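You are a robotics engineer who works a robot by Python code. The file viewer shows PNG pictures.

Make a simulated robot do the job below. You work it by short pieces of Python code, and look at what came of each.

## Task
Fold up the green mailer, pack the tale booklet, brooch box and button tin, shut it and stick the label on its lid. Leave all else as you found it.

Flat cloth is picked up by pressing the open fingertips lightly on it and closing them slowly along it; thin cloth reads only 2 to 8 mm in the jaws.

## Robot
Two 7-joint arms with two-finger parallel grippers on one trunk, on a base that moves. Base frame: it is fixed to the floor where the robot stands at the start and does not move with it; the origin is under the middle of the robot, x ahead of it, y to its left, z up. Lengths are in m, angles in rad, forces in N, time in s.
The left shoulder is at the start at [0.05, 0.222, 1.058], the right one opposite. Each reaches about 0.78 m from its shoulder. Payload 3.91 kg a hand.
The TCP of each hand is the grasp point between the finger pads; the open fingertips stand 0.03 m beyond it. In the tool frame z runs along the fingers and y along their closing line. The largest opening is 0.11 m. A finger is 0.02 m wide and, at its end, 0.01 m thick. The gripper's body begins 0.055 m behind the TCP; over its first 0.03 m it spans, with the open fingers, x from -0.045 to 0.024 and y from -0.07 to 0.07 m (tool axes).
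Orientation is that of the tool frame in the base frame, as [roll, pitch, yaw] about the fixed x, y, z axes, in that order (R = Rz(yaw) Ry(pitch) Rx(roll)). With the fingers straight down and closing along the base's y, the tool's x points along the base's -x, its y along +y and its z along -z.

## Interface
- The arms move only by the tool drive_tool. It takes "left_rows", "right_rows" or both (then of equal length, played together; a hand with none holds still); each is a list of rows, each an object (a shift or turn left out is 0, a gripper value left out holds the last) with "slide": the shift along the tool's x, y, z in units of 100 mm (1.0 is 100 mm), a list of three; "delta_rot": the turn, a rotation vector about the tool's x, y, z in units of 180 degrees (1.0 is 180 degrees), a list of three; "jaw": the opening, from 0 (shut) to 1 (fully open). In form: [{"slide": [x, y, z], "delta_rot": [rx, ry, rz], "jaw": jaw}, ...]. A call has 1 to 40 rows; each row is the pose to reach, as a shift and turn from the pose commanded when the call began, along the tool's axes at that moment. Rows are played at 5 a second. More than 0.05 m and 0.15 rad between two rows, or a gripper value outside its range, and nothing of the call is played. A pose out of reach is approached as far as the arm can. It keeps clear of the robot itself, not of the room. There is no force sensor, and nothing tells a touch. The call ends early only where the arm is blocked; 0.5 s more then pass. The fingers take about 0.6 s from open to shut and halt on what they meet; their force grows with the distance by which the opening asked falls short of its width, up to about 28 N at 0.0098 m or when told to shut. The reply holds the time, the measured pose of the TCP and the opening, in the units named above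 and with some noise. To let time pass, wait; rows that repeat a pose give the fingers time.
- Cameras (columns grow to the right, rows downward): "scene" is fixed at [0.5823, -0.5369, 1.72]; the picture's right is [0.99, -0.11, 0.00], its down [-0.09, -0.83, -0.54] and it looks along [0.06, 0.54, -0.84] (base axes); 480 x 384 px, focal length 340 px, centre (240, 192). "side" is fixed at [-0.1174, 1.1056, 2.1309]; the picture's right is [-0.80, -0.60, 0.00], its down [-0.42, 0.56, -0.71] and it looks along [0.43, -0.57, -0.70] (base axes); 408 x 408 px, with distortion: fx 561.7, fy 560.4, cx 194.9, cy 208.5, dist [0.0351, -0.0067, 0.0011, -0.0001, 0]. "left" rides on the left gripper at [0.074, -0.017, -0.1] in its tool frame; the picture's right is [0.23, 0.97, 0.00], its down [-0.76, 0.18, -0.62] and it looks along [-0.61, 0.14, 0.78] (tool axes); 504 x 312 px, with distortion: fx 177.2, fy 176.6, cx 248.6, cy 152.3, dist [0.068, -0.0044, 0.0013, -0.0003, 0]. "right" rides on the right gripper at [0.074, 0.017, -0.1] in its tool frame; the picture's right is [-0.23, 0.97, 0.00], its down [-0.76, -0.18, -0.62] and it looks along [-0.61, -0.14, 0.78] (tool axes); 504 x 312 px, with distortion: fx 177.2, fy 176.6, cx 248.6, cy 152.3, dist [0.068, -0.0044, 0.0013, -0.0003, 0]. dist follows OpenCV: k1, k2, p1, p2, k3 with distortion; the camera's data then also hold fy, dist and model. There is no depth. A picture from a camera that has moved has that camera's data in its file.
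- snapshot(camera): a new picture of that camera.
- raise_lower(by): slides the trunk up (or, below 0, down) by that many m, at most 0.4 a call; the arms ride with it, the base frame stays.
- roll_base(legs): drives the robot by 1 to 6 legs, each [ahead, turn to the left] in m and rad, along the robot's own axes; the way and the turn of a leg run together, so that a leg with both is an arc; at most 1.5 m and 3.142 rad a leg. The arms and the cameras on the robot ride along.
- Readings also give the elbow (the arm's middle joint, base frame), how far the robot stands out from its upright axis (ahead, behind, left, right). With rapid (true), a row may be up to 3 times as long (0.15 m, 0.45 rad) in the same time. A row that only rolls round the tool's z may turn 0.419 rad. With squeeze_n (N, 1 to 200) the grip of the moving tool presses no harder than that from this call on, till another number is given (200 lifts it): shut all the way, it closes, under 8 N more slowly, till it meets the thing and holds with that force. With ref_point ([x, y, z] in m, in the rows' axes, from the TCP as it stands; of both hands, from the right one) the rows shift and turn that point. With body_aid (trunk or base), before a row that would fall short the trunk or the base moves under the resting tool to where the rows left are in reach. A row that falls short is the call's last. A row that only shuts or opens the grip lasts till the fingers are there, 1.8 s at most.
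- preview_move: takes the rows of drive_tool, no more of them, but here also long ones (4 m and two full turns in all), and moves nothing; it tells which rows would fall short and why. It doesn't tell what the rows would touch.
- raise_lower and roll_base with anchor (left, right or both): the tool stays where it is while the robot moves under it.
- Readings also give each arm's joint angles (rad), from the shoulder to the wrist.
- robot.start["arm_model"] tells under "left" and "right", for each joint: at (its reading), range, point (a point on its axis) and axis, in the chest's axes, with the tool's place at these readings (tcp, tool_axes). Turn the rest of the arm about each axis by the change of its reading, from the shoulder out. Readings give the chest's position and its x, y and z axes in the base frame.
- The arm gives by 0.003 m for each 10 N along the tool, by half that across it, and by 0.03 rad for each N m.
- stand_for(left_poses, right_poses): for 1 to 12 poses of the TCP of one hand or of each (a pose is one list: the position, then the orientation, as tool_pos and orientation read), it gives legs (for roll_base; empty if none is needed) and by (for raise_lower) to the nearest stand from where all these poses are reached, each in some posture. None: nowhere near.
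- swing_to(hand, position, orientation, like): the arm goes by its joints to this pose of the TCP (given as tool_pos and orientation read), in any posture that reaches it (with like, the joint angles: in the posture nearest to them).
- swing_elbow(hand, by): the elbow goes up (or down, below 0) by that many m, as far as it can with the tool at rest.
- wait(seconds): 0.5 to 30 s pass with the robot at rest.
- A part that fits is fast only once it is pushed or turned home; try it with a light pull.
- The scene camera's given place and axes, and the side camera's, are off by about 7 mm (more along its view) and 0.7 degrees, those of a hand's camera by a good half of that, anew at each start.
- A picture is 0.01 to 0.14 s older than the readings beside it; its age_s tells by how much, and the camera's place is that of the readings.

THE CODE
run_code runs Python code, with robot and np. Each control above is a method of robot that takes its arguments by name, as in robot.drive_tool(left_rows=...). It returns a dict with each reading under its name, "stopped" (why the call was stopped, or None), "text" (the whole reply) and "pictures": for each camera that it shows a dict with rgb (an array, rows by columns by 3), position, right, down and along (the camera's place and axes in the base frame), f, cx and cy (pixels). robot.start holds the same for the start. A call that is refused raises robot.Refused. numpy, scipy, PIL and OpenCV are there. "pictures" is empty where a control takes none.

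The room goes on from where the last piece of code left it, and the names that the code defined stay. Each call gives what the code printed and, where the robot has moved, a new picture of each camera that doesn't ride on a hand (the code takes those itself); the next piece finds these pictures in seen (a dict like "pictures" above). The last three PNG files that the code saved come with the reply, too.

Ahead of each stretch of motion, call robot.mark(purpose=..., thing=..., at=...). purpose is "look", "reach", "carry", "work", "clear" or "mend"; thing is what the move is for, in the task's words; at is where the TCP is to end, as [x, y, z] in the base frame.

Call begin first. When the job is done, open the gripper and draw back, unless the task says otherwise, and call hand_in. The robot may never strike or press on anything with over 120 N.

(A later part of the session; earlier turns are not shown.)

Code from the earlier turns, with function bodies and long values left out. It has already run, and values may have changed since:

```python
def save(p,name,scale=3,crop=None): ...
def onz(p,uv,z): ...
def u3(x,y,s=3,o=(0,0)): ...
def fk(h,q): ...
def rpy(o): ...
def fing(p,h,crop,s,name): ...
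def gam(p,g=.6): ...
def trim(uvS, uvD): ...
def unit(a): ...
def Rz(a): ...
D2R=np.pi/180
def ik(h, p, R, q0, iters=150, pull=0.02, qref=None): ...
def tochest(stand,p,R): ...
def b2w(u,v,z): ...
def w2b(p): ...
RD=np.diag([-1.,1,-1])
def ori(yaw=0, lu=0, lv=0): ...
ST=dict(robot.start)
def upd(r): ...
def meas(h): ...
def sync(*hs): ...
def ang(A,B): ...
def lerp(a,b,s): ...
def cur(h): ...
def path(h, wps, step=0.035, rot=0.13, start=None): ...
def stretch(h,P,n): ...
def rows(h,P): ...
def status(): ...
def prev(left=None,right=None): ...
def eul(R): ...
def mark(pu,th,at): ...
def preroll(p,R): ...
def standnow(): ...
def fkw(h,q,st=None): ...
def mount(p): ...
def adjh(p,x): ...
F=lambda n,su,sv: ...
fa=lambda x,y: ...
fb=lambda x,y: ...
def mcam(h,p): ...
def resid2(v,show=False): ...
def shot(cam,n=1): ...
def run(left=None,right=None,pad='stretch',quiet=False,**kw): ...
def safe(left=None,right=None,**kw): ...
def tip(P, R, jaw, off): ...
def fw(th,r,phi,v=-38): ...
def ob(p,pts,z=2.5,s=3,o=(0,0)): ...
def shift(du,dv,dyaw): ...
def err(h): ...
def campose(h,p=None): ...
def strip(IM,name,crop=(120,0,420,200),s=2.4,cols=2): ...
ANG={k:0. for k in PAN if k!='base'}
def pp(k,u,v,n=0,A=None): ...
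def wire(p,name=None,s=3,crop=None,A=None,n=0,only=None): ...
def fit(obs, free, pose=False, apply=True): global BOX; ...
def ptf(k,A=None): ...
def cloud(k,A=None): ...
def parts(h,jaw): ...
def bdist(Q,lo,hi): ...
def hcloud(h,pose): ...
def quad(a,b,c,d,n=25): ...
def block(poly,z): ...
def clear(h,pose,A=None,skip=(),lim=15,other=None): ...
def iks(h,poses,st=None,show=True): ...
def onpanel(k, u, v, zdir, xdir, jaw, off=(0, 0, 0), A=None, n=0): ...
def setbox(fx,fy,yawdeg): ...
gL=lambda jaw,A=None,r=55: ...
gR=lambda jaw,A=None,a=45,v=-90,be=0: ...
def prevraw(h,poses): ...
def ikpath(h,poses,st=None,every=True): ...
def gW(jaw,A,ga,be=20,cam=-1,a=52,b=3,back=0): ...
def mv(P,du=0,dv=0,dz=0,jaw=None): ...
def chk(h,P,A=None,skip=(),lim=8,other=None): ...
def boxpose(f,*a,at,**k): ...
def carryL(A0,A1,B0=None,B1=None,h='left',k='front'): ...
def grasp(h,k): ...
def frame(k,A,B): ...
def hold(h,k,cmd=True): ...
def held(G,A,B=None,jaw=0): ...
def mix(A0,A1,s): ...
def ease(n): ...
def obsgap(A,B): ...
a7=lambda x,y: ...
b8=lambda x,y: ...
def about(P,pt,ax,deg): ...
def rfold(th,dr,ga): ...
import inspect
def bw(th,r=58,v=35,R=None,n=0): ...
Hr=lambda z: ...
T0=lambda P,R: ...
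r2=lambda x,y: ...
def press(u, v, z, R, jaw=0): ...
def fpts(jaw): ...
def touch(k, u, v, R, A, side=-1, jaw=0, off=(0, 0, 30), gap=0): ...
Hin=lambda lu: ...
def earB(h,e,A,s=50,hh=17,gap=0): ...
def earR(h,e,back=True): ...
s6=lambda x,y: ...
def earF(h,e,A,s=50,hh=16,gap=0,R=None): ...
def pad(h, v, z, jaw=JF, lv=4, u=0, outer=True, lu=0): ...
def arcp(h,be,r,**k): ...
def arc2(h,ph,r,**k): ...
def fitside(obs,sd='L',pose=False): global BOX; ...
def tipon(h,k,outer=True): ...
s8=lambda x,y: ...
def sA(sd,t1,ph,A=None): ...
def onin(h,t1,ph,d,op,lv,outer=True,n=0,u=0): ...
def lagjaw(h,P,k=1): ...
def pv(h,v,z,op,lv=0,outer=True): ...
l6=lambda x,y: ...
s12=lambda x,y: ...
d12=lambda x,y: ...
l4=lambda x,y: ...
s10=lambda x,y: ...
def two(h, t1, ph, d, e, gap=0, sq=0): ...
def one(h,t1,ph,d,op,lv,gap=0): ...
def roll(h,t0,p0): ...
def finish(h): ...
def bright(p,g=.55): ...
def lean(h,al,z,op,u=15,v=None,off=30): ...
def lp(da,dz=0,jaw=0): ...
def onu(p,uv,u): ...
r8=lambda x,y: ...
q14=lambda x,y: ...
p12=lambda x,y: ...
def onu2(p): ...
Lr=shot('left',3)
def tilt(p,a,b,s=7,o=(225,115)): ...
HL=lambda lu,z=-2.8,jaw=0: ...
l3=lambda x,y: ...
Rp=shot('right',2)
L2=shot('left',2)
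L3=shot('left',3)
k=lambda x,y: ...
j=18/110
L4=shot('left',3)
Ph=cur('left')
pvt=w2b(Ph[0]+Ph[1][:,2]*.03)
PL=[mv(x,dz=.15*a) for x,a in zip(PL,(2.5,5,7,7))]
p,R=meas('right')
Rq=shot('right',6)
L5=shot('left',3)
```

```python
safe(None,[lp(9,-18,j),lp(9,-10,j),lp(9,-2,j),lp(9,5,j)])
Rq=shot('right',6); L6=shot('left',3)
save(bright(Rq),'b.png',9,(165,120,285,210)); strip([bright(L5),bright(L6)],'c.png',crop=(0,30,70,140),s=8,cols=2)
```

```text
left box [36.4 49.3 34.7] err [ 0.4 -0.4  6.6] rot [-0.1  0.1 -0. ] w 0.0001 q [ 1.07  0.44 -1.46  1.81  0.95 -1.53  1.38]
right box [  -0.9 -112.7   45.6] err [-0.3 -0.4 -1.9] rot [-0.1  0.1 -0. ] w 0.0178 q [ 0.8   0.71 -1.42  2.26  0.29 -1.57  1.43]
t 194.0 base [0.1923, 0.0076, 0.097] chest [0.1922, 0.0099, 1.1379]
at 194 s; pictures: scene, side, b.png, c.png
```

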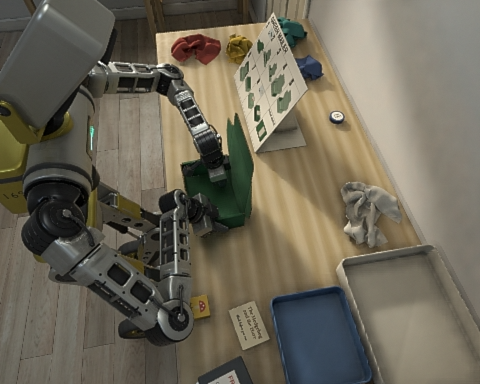

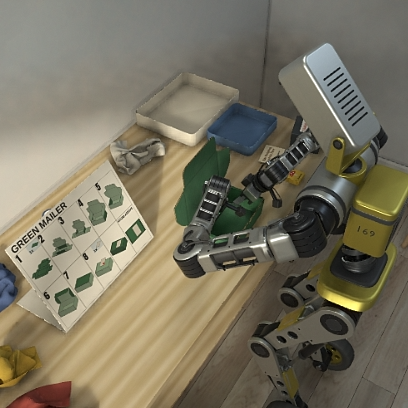

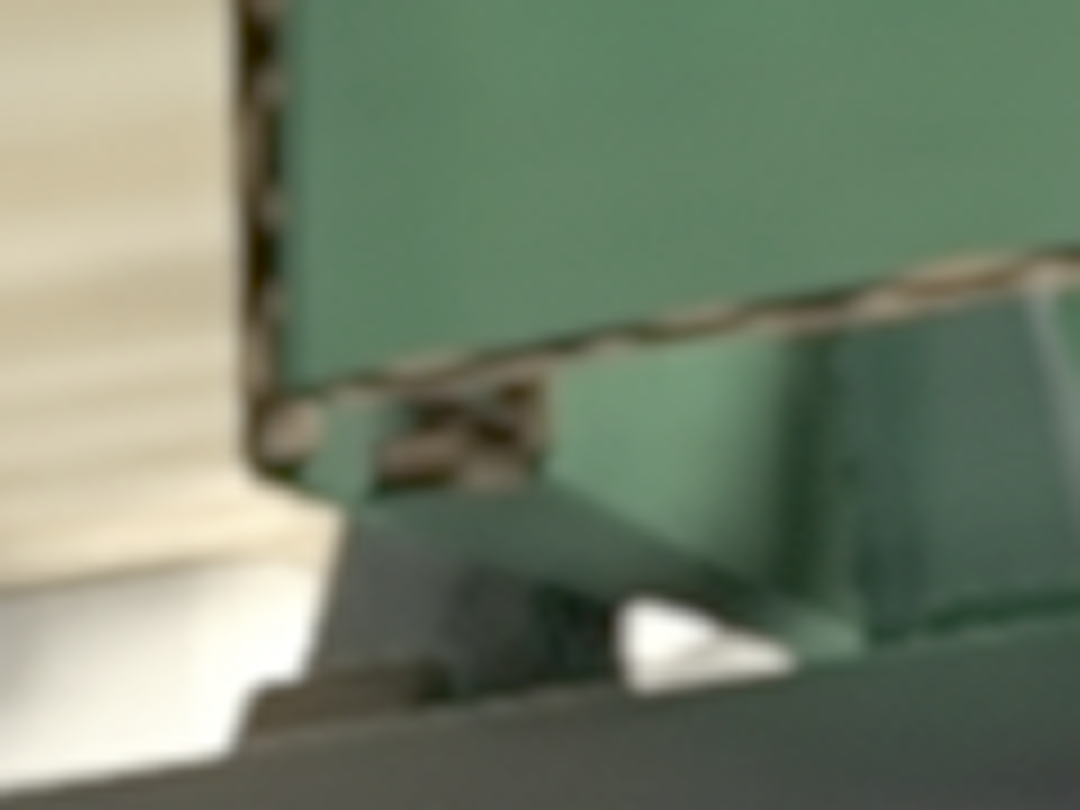

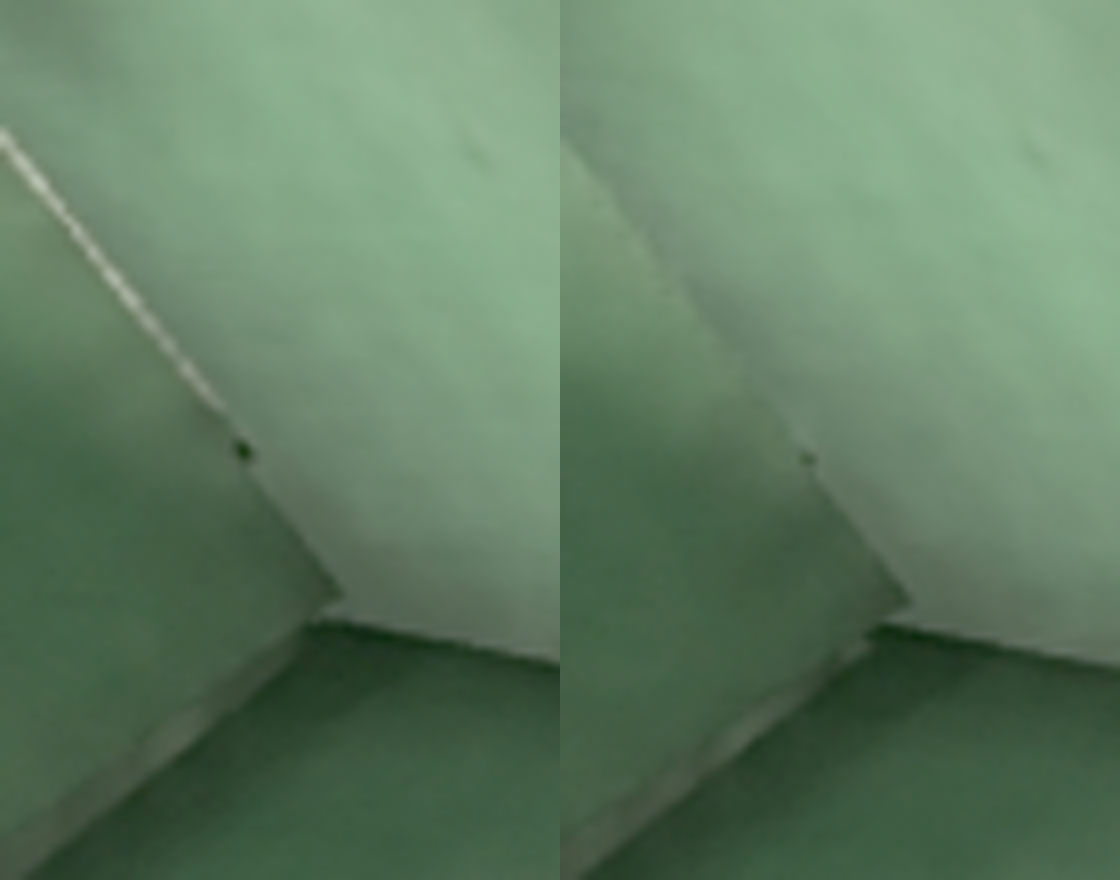

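```python
ANG.update(sA('R',89,180)); ANG.update(eFR=90,eBR=90,back=87,lid=0,front=87)
S=shot('scene',6); D=shot('side',6)
wire(S,'a.png',3); wire(D,'b.png',3)
print({k:v for k,v in ST.items() if k not in('text',)})
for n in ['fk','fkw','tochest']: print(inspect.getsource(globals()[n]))
```

```text
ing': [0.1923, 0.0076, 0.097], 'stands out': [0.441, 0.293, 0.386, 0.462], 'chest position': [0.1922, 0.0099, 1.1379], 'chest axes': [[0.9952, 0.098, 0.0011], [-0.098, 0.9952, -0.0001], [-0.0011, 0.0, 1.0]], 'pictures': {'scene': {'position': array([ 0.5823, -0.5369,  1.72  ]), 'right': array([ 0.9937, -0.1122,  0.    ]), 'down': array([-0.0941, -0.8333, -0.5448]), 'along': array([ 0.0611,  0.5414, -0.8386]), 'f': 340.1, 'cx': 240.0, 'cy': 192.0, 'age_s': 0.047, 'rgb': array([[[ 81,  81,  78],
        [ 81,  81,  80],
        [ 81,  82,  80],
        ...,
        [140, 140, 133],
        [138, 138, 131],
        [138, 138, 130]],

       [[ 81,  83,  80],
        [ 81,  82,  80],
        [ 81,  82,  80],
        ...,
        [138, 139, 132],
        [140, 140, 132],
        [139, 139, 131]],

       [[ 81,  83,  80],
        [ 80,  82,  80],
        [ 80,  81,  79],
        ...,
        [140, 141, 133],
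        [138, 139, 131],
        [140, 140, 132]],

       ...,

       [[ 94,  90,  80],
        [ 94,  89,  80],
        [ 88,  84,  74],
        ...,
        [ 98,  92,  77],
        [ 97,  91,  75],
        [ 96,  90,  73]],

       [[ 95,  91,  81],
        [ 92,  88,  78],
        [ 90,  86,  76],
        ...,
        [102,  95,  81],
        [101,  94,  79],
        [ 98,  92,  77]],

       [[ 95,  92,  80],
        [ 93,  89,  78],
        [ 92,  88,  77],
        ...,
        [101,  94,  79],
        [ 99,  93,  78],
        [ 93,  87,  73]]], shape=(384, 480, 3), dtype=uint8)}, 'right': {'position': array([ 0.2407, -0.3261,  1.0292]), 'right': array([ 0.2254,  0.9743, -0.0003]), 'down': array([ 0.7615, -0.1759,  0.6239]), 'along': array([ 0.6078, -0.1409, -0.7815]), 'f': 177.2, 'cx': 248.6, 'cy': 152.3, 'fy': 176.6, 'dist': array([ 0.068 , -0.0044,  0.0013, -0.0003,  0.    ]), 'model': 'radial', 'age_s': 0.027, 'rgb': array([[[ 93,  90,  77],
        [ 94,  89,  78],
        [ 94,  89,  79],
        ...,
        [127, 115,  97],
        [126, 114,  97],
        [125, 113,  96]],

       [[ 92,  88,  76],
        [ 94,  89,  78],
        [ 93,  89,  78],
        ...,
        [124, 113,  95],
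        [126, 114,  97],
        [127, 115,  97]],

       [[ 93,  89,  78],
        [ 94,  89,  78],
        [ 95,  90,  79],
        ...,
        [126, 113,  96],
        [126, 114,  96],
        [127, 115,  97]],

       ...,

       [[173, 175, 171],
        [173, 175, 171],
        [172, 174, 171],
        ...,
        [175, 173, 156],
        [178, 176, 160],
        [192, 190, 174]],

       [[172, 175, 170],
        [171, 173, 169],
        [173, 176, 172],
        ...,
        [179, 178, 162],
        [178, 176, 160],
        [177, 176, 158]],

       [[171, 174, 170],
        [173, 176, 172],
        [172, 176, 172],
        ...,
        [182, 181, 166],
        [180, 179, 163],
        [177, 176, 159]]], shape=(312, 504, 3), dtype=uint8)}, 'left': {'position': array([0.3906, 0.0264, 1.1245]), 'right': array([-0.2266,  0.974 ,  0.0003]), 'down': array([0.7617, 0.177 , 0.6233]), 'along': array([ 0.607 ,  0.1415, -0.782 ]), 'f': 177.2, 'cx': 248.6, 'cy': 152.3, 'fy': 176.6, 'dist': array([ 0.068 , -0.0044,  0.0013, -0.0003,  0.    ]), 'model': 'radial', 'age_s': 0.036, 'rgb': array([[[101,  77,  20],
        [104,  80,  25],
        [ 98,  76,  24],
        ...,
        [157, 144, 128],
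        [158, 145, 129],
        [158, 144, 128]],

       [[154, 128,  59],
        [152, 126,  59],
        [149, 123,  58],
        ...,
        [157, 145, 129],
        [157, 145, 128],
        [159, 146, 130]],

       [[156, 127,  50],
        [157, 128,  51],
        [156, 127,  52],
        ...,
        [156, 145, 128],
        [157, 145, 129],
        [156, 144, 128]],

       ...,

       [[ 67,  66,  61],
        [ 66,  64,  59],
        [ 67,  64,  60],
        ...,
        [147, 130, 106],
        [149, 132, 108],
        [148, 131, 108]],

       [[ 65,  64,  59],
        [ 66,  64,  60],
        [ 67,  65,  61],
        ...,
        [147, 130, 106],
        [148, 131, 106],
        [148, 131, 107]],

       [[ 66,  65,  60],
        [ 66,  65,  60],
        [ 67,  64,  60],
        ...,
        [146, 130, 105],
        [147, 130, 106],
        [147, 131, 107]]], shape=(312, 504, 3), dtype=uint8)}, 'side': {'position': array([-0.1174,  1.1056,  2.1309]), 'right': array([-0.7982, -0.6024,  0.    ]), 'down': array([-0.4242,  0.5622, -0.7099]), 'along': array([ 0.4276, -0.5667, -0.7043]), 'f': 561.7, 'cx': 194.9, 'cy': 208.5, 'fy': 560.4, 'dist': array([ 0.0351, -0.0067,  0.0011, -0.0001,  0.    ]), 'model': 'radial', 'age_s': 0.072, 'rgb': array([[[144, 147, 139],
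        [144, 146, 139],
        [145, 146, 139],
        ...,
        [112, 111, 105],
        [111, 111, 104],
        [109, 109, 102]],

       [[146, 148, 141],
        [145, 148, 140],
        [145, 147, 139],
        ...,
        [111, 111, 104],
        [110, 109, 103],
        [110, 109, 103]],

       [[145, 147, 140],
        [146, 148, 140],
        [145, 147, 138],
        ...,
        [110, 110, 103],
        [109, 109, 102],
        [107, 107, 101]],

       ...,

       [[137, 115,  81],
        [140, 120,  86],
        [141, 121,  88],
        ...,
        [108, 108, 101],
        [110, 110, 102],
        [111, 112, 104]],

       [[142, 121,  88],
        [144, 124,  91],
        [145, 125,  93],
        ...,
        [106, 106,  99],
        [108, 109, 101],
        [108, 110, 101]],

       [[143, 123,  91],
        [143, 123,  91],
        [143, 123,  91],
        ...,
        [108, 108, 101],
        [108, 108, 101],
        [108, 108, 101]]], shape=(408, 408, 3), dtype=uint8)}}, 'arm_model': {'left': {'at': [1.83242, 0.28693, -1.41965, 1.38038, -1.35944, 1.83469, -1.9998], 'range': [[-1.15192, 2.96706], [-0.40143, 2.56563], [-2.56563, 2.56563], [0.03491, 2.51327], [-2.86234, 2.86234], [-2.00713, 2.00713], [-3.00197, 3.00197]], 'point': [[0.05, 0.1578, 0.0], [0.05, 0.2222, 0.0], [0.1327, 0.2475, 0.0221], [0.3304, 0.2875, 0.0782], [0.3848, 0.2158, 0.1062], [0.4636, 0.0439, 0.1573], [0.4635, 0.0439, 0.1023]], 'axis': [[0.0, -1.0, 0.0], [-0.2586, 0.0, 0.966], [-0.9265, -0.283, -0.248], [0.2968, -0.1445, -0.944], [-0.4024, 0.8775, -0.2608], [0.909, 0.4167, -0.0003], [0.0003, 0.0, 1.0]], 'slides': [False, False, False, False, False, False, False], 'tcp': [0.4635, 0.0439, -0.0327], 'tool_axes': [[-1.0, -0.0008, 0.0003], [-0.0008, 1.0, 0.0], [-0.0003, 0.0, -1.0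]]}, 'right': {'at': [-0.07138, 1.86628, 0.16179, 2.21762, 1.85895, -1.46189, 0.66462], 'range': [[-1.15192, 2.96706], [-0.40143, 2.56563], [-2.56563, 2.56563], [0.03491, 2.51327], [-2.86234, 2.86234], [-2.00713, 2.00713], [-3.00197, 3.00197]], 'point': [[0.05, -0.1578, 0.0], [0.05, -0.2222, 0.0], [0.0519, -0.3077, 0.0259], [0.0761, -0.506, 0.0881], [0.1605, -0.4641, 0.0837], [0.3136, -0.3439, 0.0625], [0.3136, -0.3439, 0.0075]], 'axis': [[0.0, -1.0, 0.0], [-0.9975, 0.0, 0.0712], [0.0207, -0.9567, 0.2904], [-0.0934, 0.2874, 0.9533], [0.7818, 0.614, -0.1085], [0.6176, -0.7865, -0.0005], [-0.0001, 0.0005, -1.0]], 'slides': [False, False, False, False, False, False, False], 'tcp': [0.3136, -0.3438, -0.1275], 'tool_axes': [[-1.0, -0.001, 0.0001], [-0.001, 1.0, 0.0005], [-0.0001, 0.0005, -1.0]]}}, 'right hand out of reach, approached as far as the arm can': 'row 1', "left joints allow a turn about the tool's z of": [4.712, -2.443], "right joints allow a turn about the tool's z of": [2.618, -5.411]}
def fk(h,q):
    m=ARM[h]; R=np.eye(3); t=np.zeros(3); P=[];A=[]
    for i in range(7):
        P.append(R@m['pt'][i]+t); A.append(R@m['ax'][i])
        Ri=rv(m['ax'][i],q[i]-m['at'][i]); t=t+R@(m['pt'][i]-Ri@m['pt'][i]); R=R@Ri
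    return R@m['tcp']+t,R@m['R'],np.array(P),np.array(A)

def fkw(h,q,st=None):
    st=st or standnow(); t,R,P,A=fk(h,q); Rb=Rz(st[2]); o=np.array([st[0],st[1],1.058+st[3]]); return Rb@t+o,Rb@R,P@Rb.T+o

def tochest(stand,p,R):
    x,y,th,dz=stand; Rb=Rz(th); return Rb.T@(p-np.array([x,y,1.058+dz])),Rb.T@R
at 194 s; pictures: a.png, b.png
```

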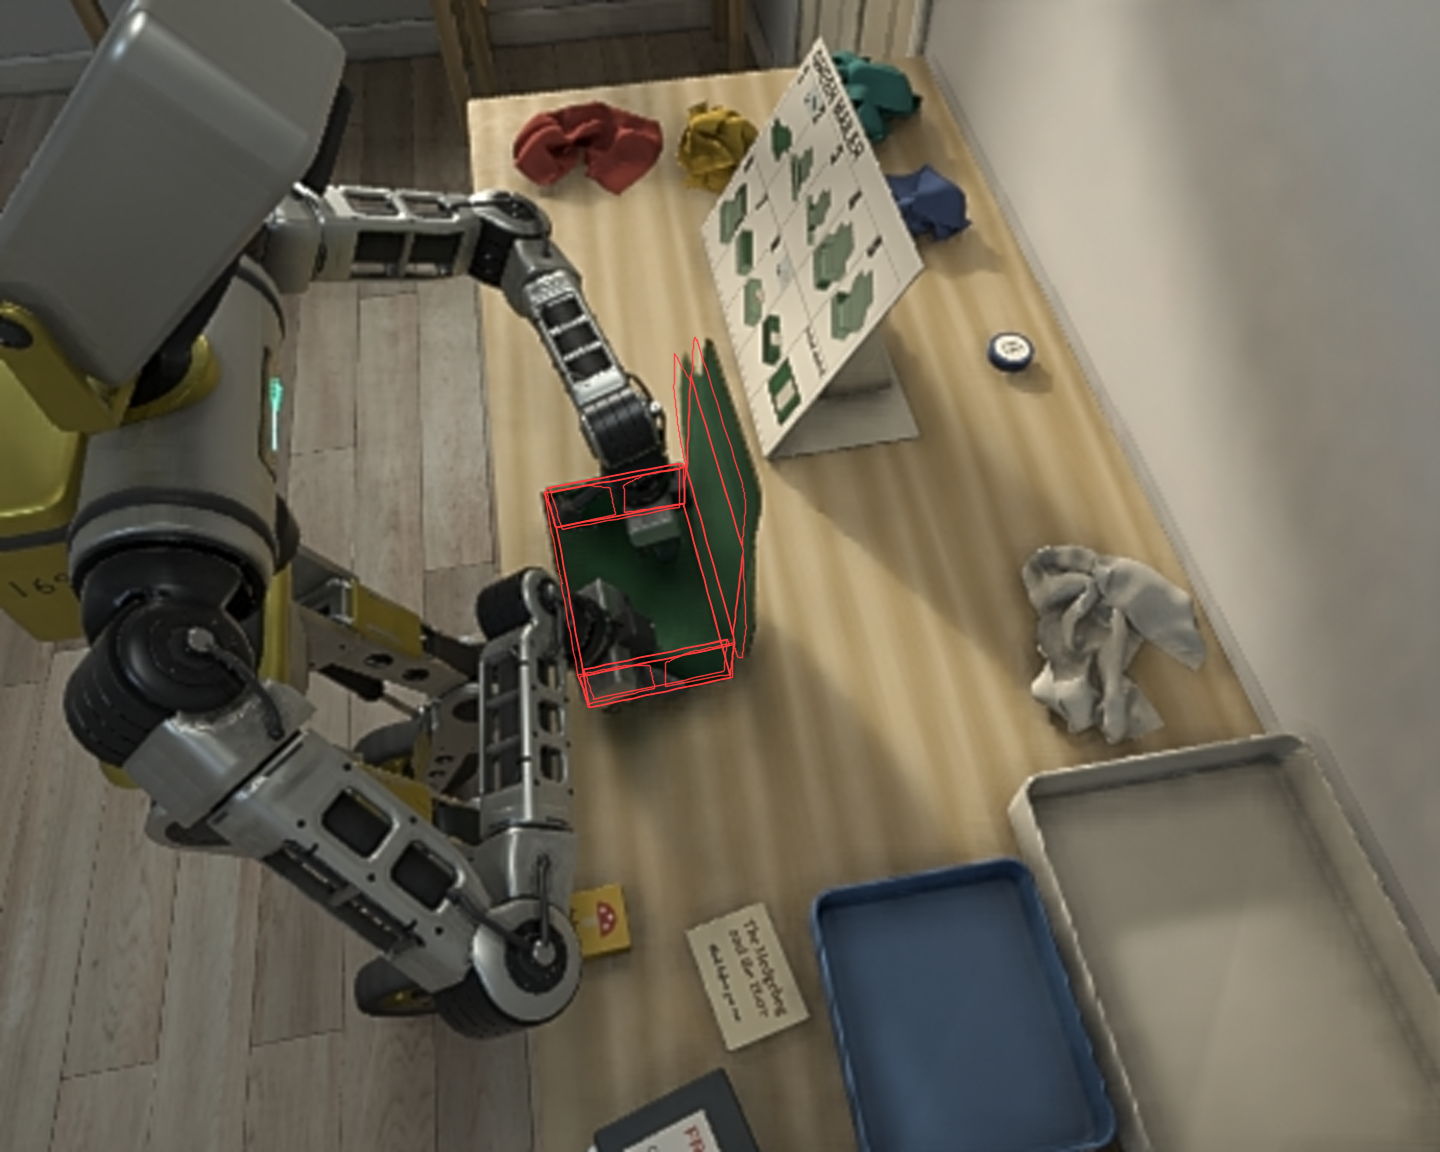

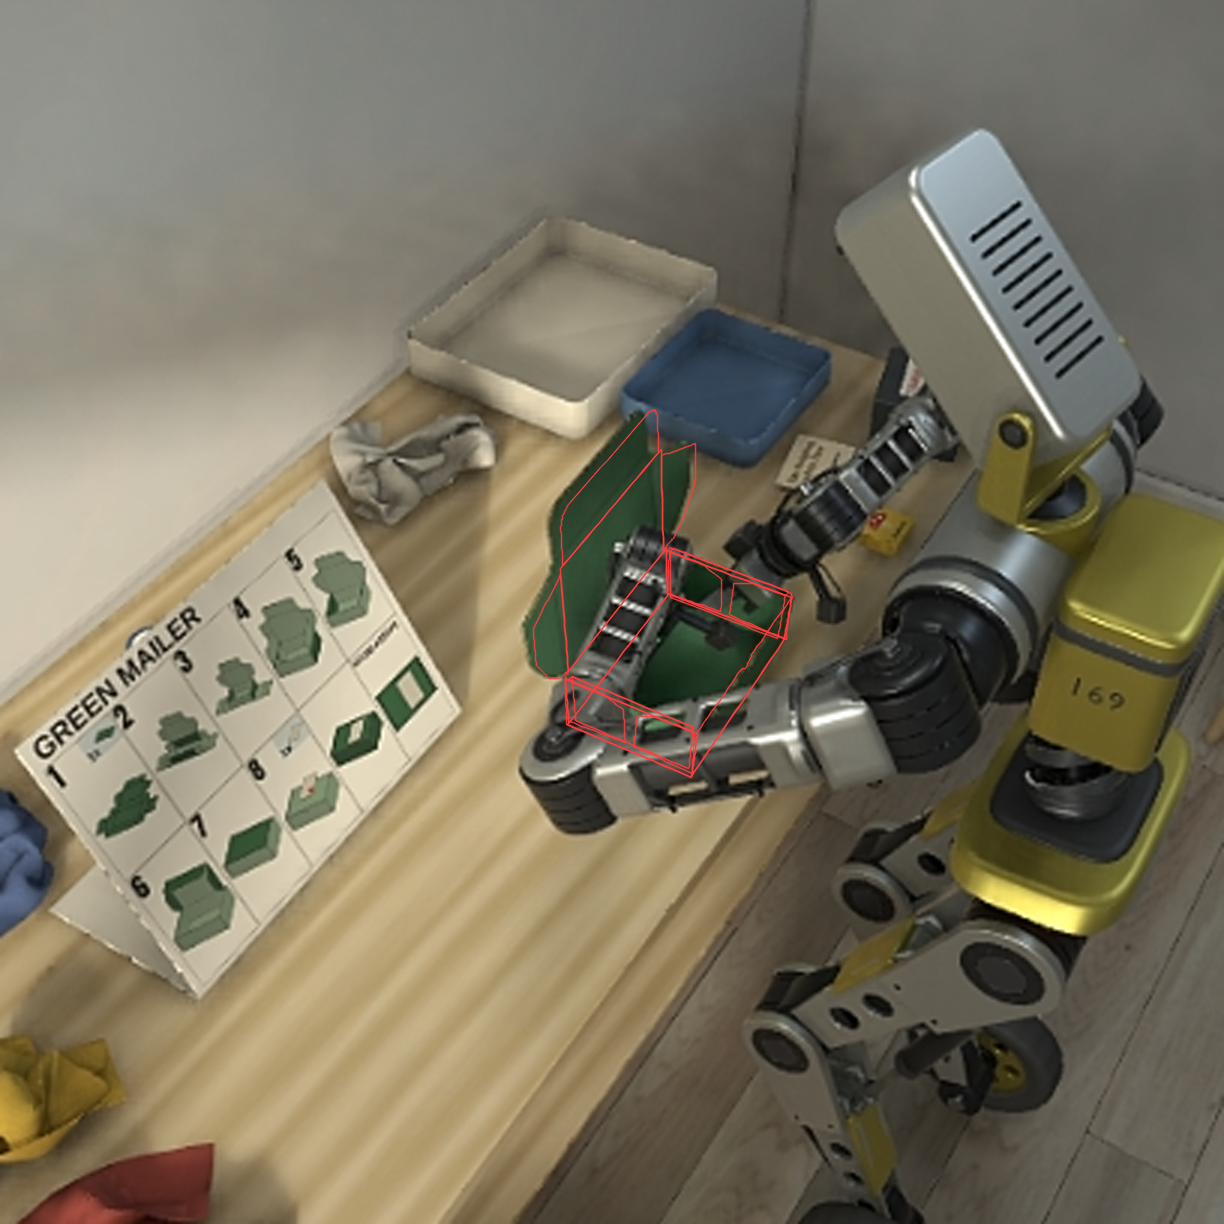

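```python
ANG.update(back=87,lid=-2)
s3=lambda x,y:u3(x,y,3,(0,0))
BK=onz(S,[s3(686,929),s3(763,902),s3(810,1016),s3(732,1050)],.783); print(np.round(BK,4))
cB=BK.mean(0); dS=unit(BK[1]-BK[0]+BK[2]-BK[3]); print(cB,np.degrees(np.arctan2(dS[1],dS[0])),np.linalg.norm(BK[1]-BK[0]),np.linalg.norm(BK[2]-BK[1]))
print('tray',np.round(onz(S,[s3(811,915),s3(835,1025),s3(858,1140)],.828),4))
save(S,'a.png',8,(185,280,300,384))
def down(yaw,tilt=None): return Rz(yaw*D2R)@RD
def at(p,R,jaw,off=(0,0,30)): return (np.array(p,float)-R@np.array(off)/1000,R,jaw)
yB=np.degrees(np.arctan2(dS[1],dS[0]))
Rbk=down(90+yB)
Rw=[tip((2,-112,52),ori(0,32,0),24/110,(0,0,30)),tip((-6,-113,90),ori(0,25,0),28/110,(0,0,30)),T0((-10,-200,105),ori(40,14,4))[:2]+(.6,),at(cB+[-.004,.012,.065],Rbk,86/110)]
PR=path('right',Rw,step=.035)
LW=lambda z,op,lu=9:tip((5,112.5,z),ori(0,lu,0),op/110,(0,0,30))
Lw=[tip((34,49,30),ori(0,11,-1),0,(0,0,30)),tip((20,62,88),ori(0,11,0),.1,(0,0,30)),LW(90,30),LW(48,28)]
PL=path('left',Lw,step=.025)
print(len(PL),len(PR)); n=max(len(PL),len(PR)); PL=stretch('left',PL,n); PR=stretch('right',PR,n)
chk('left',PL,ANG,skip=('base',),lim=6,other=PR); chk('right',PR,ANG,lim=7)
q=ikpath('right',Rw[1:])
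```

```text
[[ 0.5801 -0.3067  0.783 ]
 [ 0.6517 -0.2904  0.783 ]
 [ 0.6792 -0.3903  0.783 ]
 [ 0.6098 -0.4097  0.783 ]]
[ 0.6302 -0.3493  0.783 ] 14.163242024059942 0.07346832889643 0.1036547616550296
tray [[ 0.688  -0.3176  0.828 ]
 [ 0.6938 -0.4063  0.828 ]
 [ 0.6977 -0.4892  0.828 ]]
8 16
right [ -19. -113.  117.] [ 1.13  0.72 -1.43  2.37  0.79 -1.69  1.53] err 0.000 elbow [ 0.5  -0.37  1.04]
right [ -17. -202.  134.] [ 1.41  1.12 -1.56  2.34  1.22 -1.37  0.53] err 0.000 elbow [ 0.43 -0.45  1.11]
right [  17. -388.   98.] [ 1.32  1.33 -1.51  1.82  1.47 -1.41 -1.22] err 0.000 elbow [ 0.38 -0.48  1.12]
at 194 s; pictures: a.png
```

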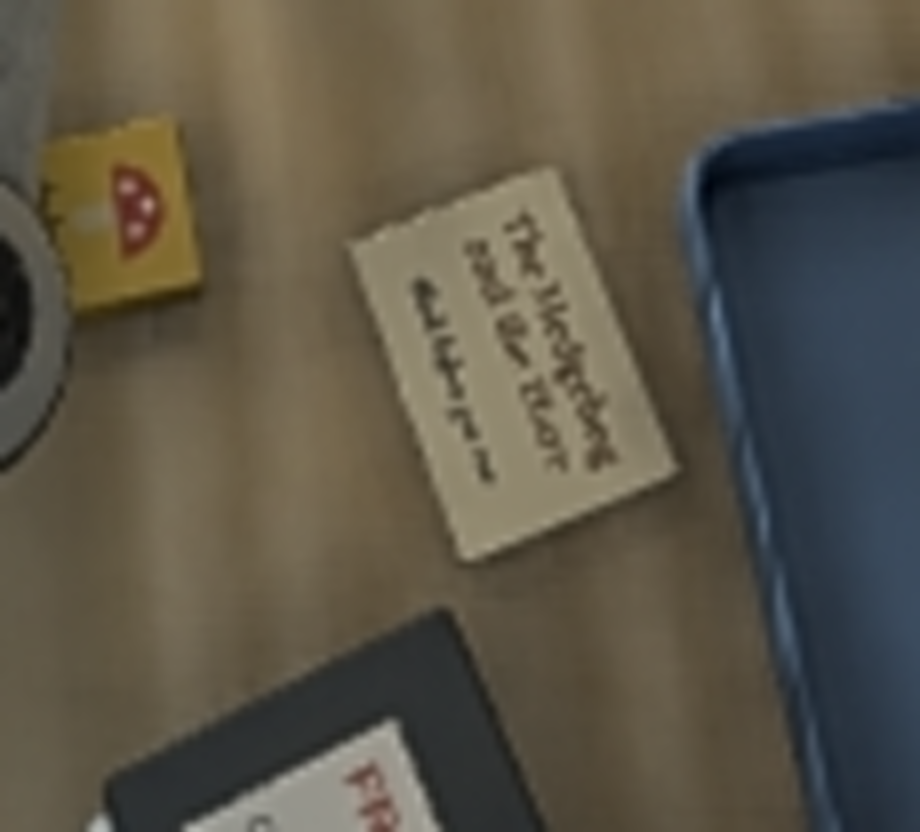

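```python
S=shot('scene',4); D=shot('side',4)
save(S,'s.png',3); save(D,'d.png',3)
status()
print(len(PL),len(PR))
for x in PR[::3]+[PR[-1]]: print(np.round(x[0],3),round(x[2]*110))
for x in PL[::3]+[PL[-1]]: print(np.round(w2b(x[0]),1),round(x[2]*110))
```

```text
left box [36.4 49.3 34.7] err [ 0.4 -0.4  6.6] rot [-0.1  0.1 -0. ] w 0.0001 q [ 1.07  0.44 -1.46  1.81  0.95 -1.53  1.38]
right box [  -0.9 -112.7   45.6] err [-0.3 -0.4 -1.9] rot [-0.1  0.1 -0. ] w 0.0178 q [ 0.8   0.71 -1.42  2.26  0.29 -1.57  1.43]
t 194.0 base [0.1923, 0.0076, 0.097] chest [0.1922, 0.0099, 1.1379]
16 16
[ 0.561 -0.067  0.858] 24
[ 0.56  -0.098  0.903] 40
[ 0.567 -0.145  0.912] 61
[ 0.584 -0.206  0.904] 71
[ 0.605 -0.272  0.891] 79
[ 0.626 -0.337  0.878] 86
[ 0.626 -0.337  0.878] 86
[33.2 49.6 39.4] 0
[24.9 52.5 73.3] 3
[ 16.8  59.9 106.6] 9
[  7.9  85.1 118.4] 20
[  1.  110.1 110.3] 29
[  0.3 112.5  77.6] 28
[  0.3 112.5  77.6] 28
at 194 s; pictures: s.png, d.png
```

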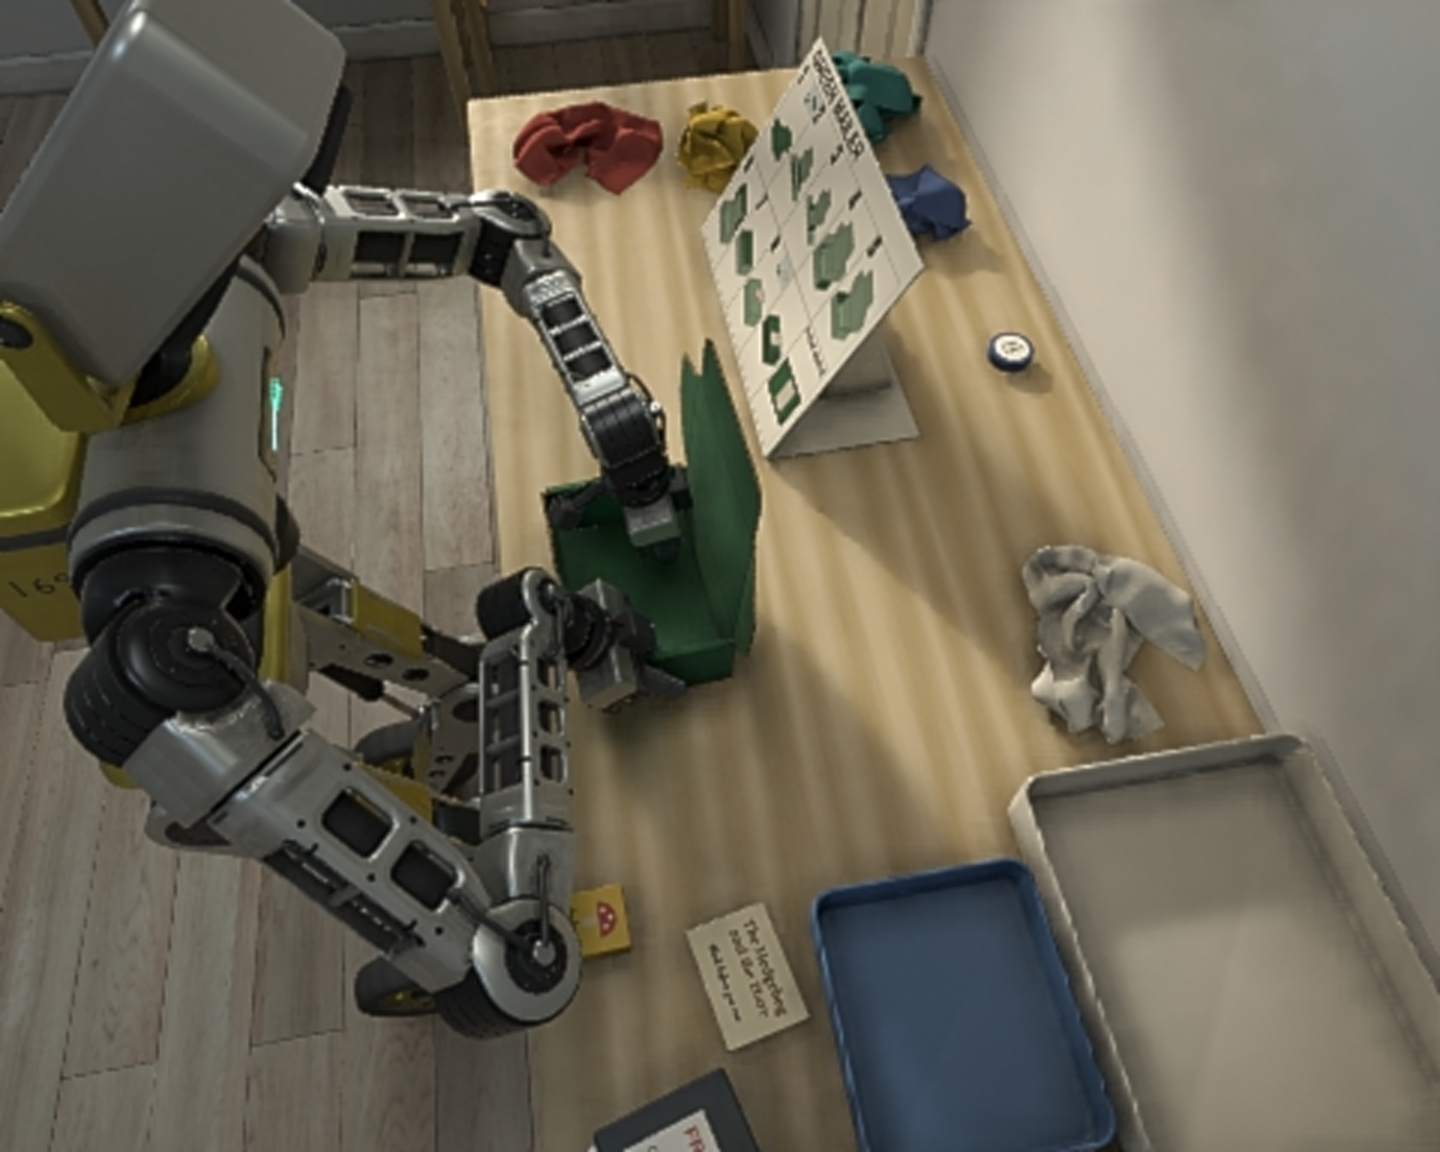

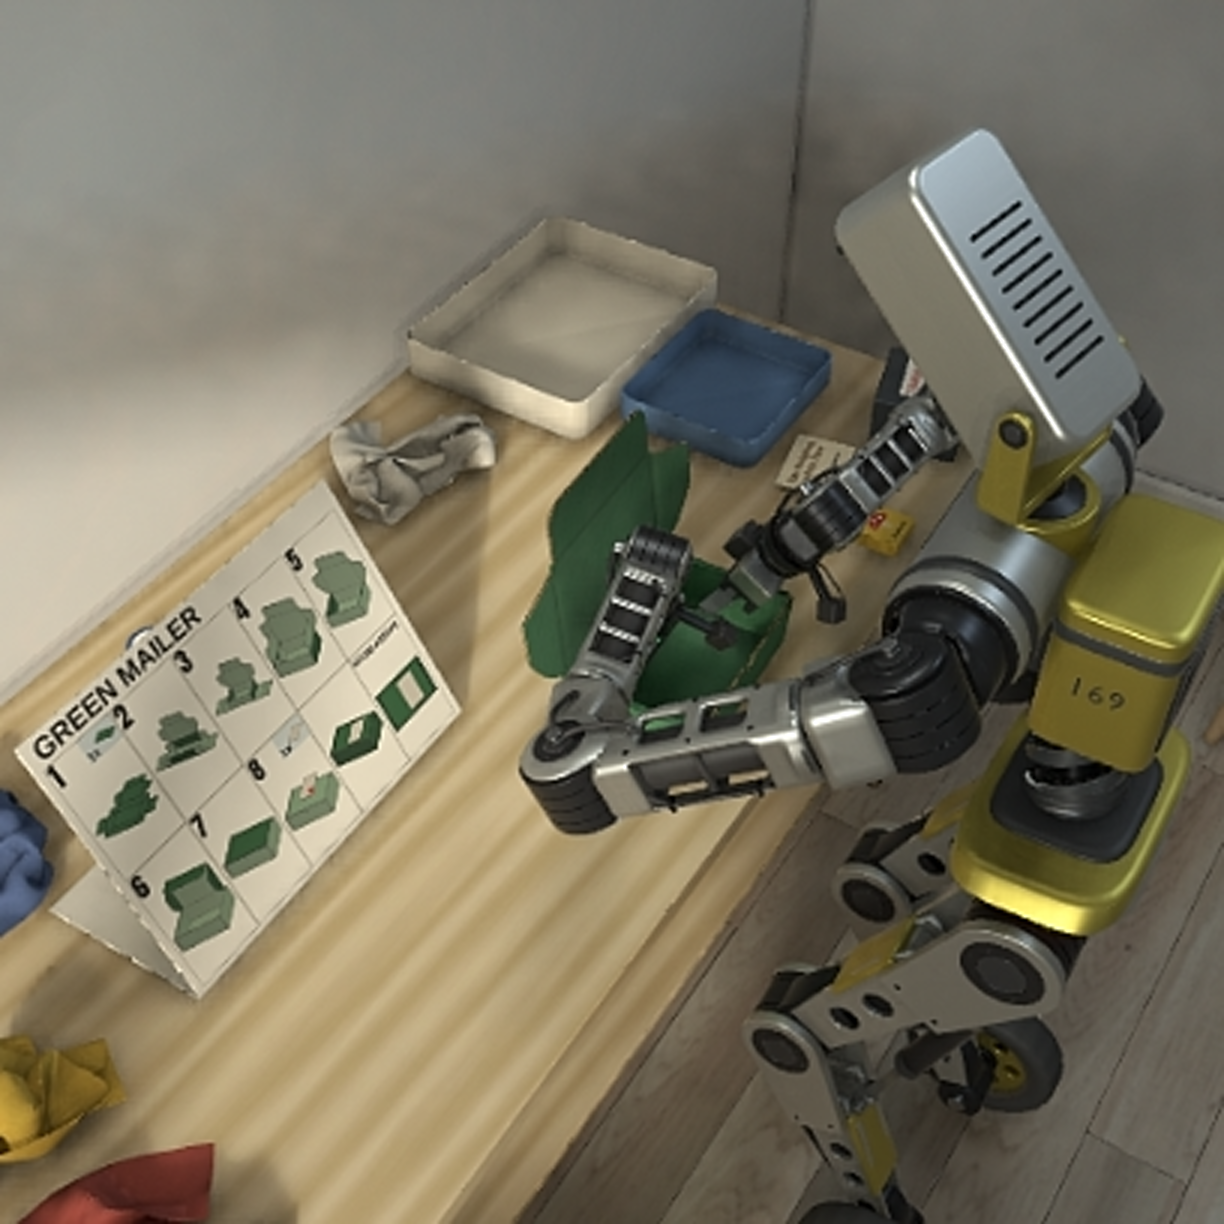

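```python
mark('reach','tale booklet',PR[-1][0]); safe(PL,PR)
Rr=shot('right',4); Ll=shot('left',4); S=shot('scene',4)
save(Rr,'r.png',3); save(bright(Ll,1.5),'l.png',3); save(S,'s.png',3)
```

```text
left box [  0.3 111.8  77.6] err [ 0.  -0.7 -0. ] rot [ 0.3 -0.1  0.5] w 0.0282 q [ 1.1   0.66 -1.4   2.12  1.03 -1.64  1.42]
right box [  16.  -389.9   97.4] err [-1.3 -2.  -0.8] rot [ 0.   0.4 -0.1] w 0.0857 q [ 1.02  1.31 -1.16  1.82  1.41 -1.49 -1.23]
t 198.8 base [0.1924, 0.0076, 0.097] chest [0.192, 0.0089, 1.1377]
at 199 s; pictures: scene, side, r.png, l.png, s.png
```

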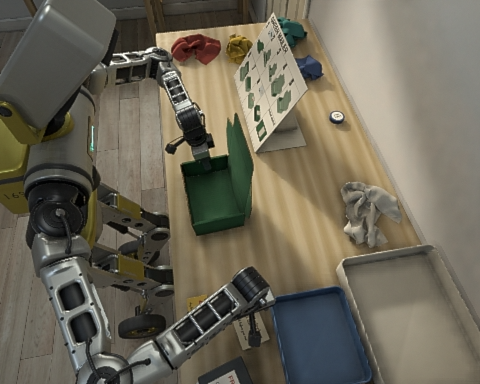

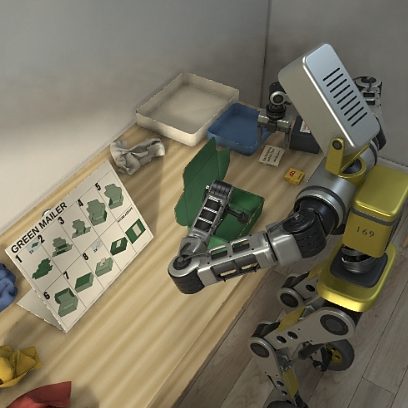

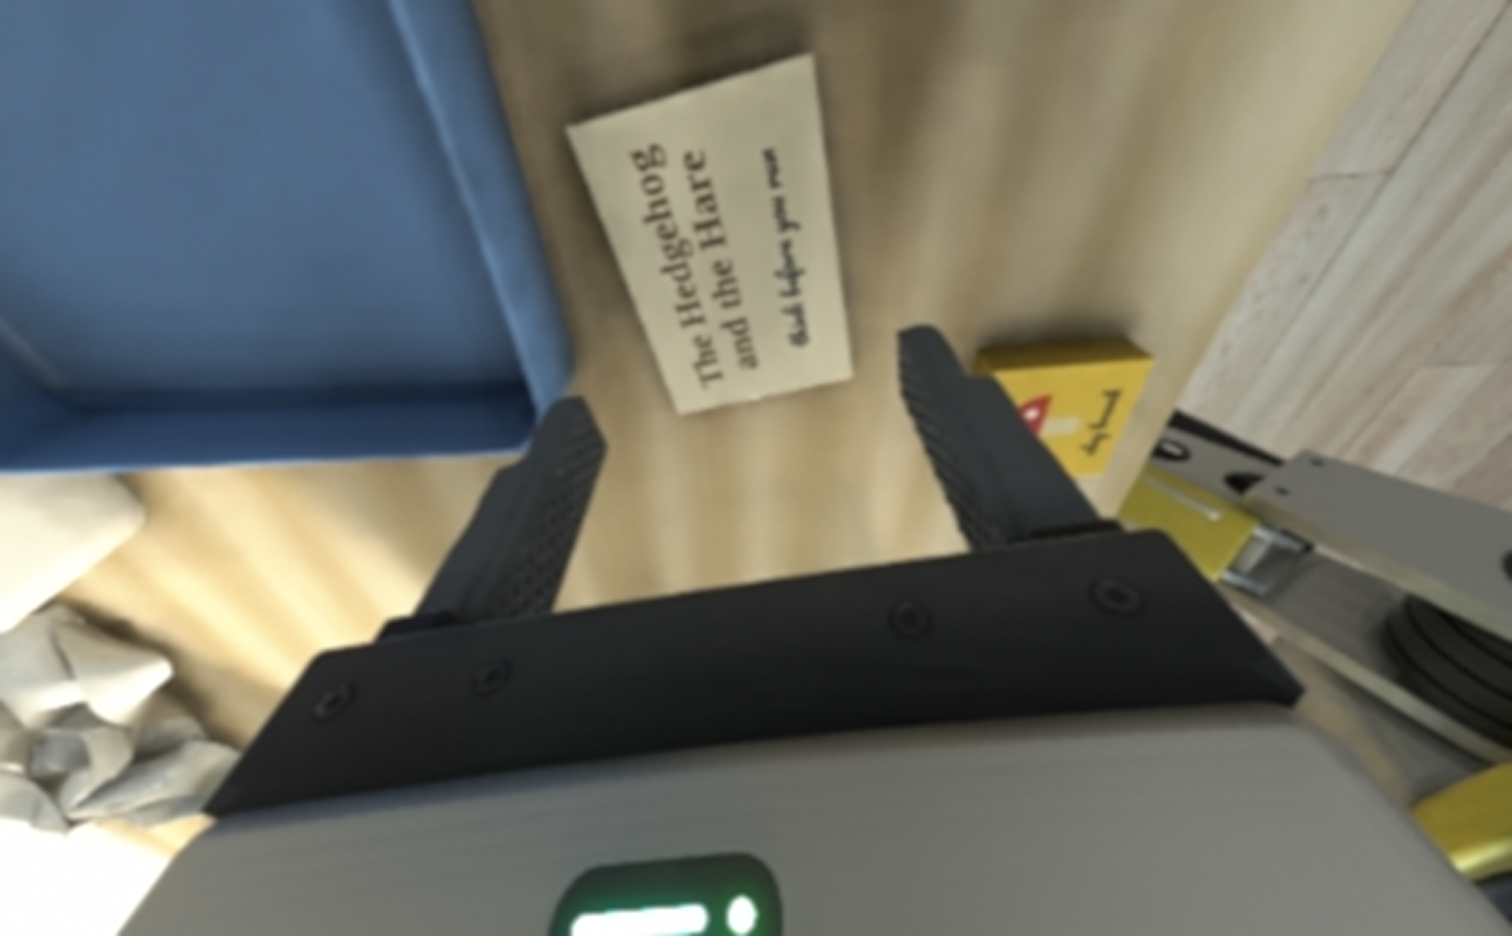

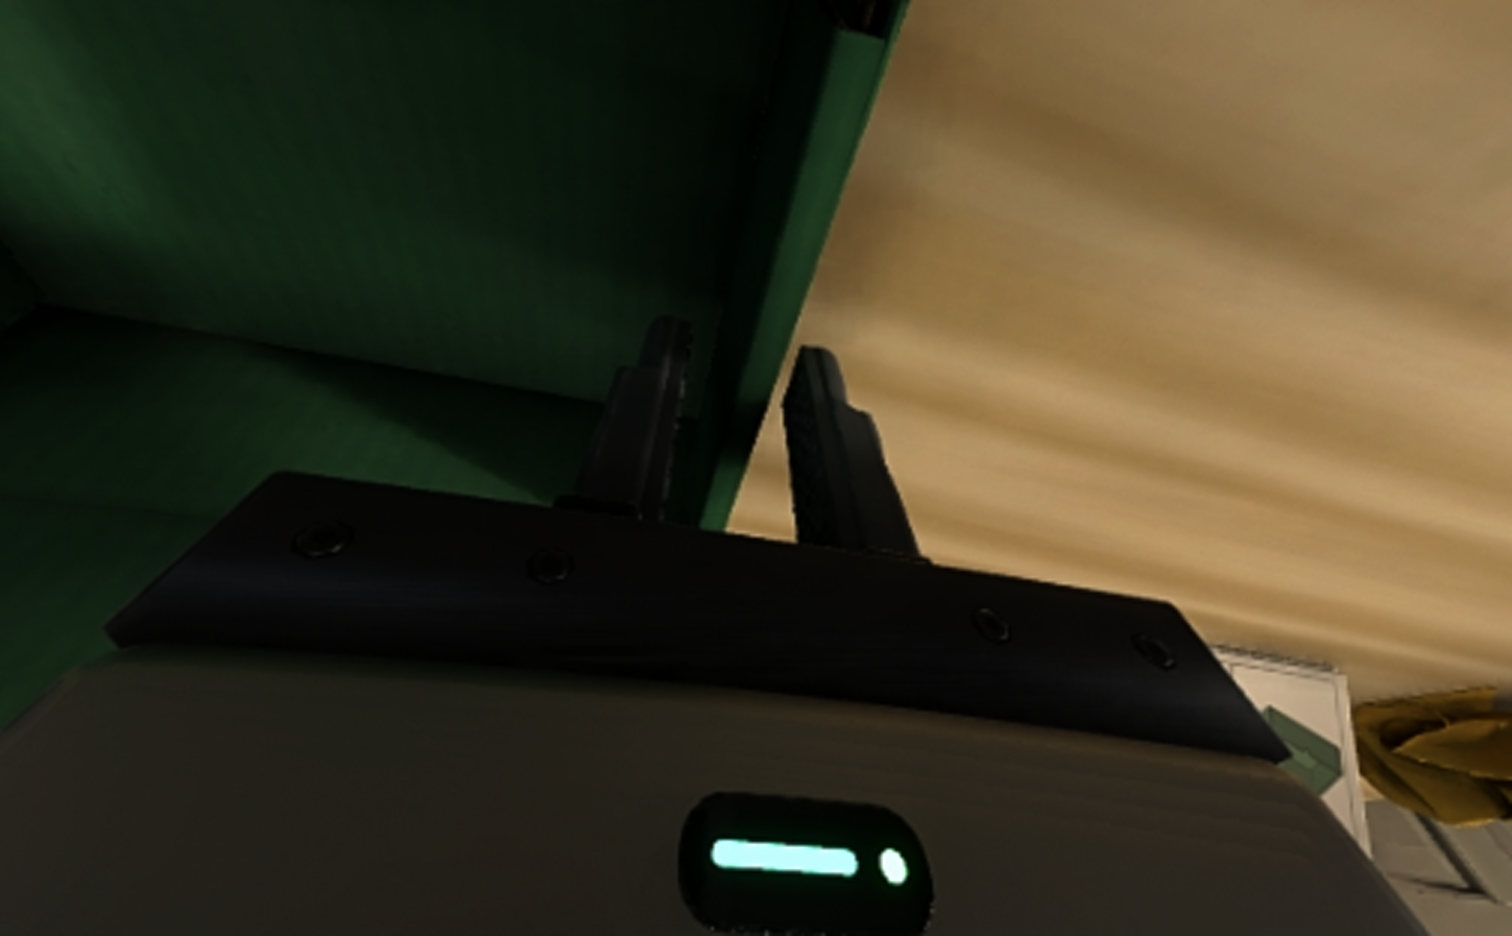

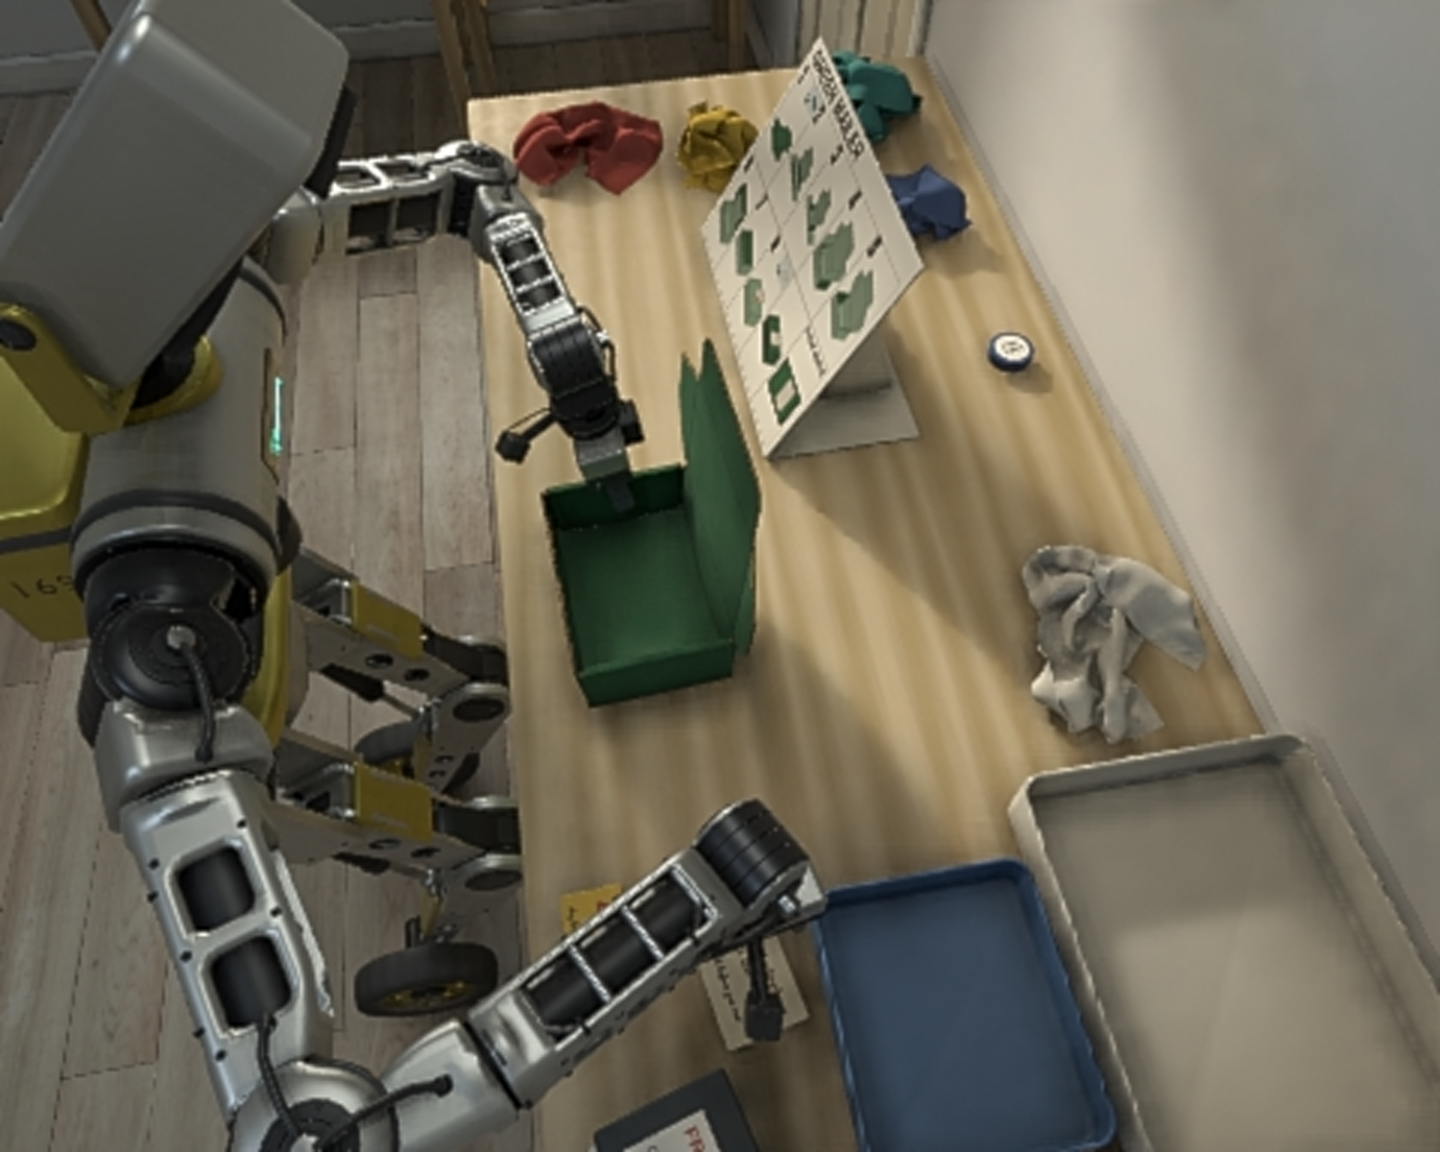

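```python
save(bright(Rr,1.2),'r.png',8,(170,5,310,150))
D=shot('side',6); save(D,'d.png',14,(250,135,320,195))
uv=np.array([[566,126],[812,54],[852,377],[680,415]])/3-1/3
for z in (0.780,0.784,0.788):
    W=onz(Rr,uv,z); print(z,np.round(W[:,:2],4).tolist(),np.round(np.linalg.norm(W-np.roll(W,1,0),axis=1)*1000,1))
print(BK,cB,yB)
```

```text
0.78 [[0.6797, -0.3918], [0.6061, -0.4109], [0.5784, -0.3065], [0.6512, -0.2862]] [109.3  76.  108.1  75.6]
0.784 [[0.6786, -0.3923], [0.6066, -0.411], [0.5794, -0.3087], [0.6507, -0.2889]] [107.1  74.4 105.8  74. ]
0.788 [[0.6775, -0.3928], [0.607, -0.4111], [0.5804, -0.311], [0.6502, -0.2916]] [104.8  72.9 103.6  72.5]
[[ 0.5801 -0.3067  0.783 ]
 [ 0.6517 -0.2904  0.783 ]
 [ 0.6792 -0.3903  0.783 ]
 [ 0.6098 -0.4097  0.783 ]] [ 0.6302 -0.3493  0.783 ] 14.163242024059942
at 199 s; pictures: r.png, d.png
```

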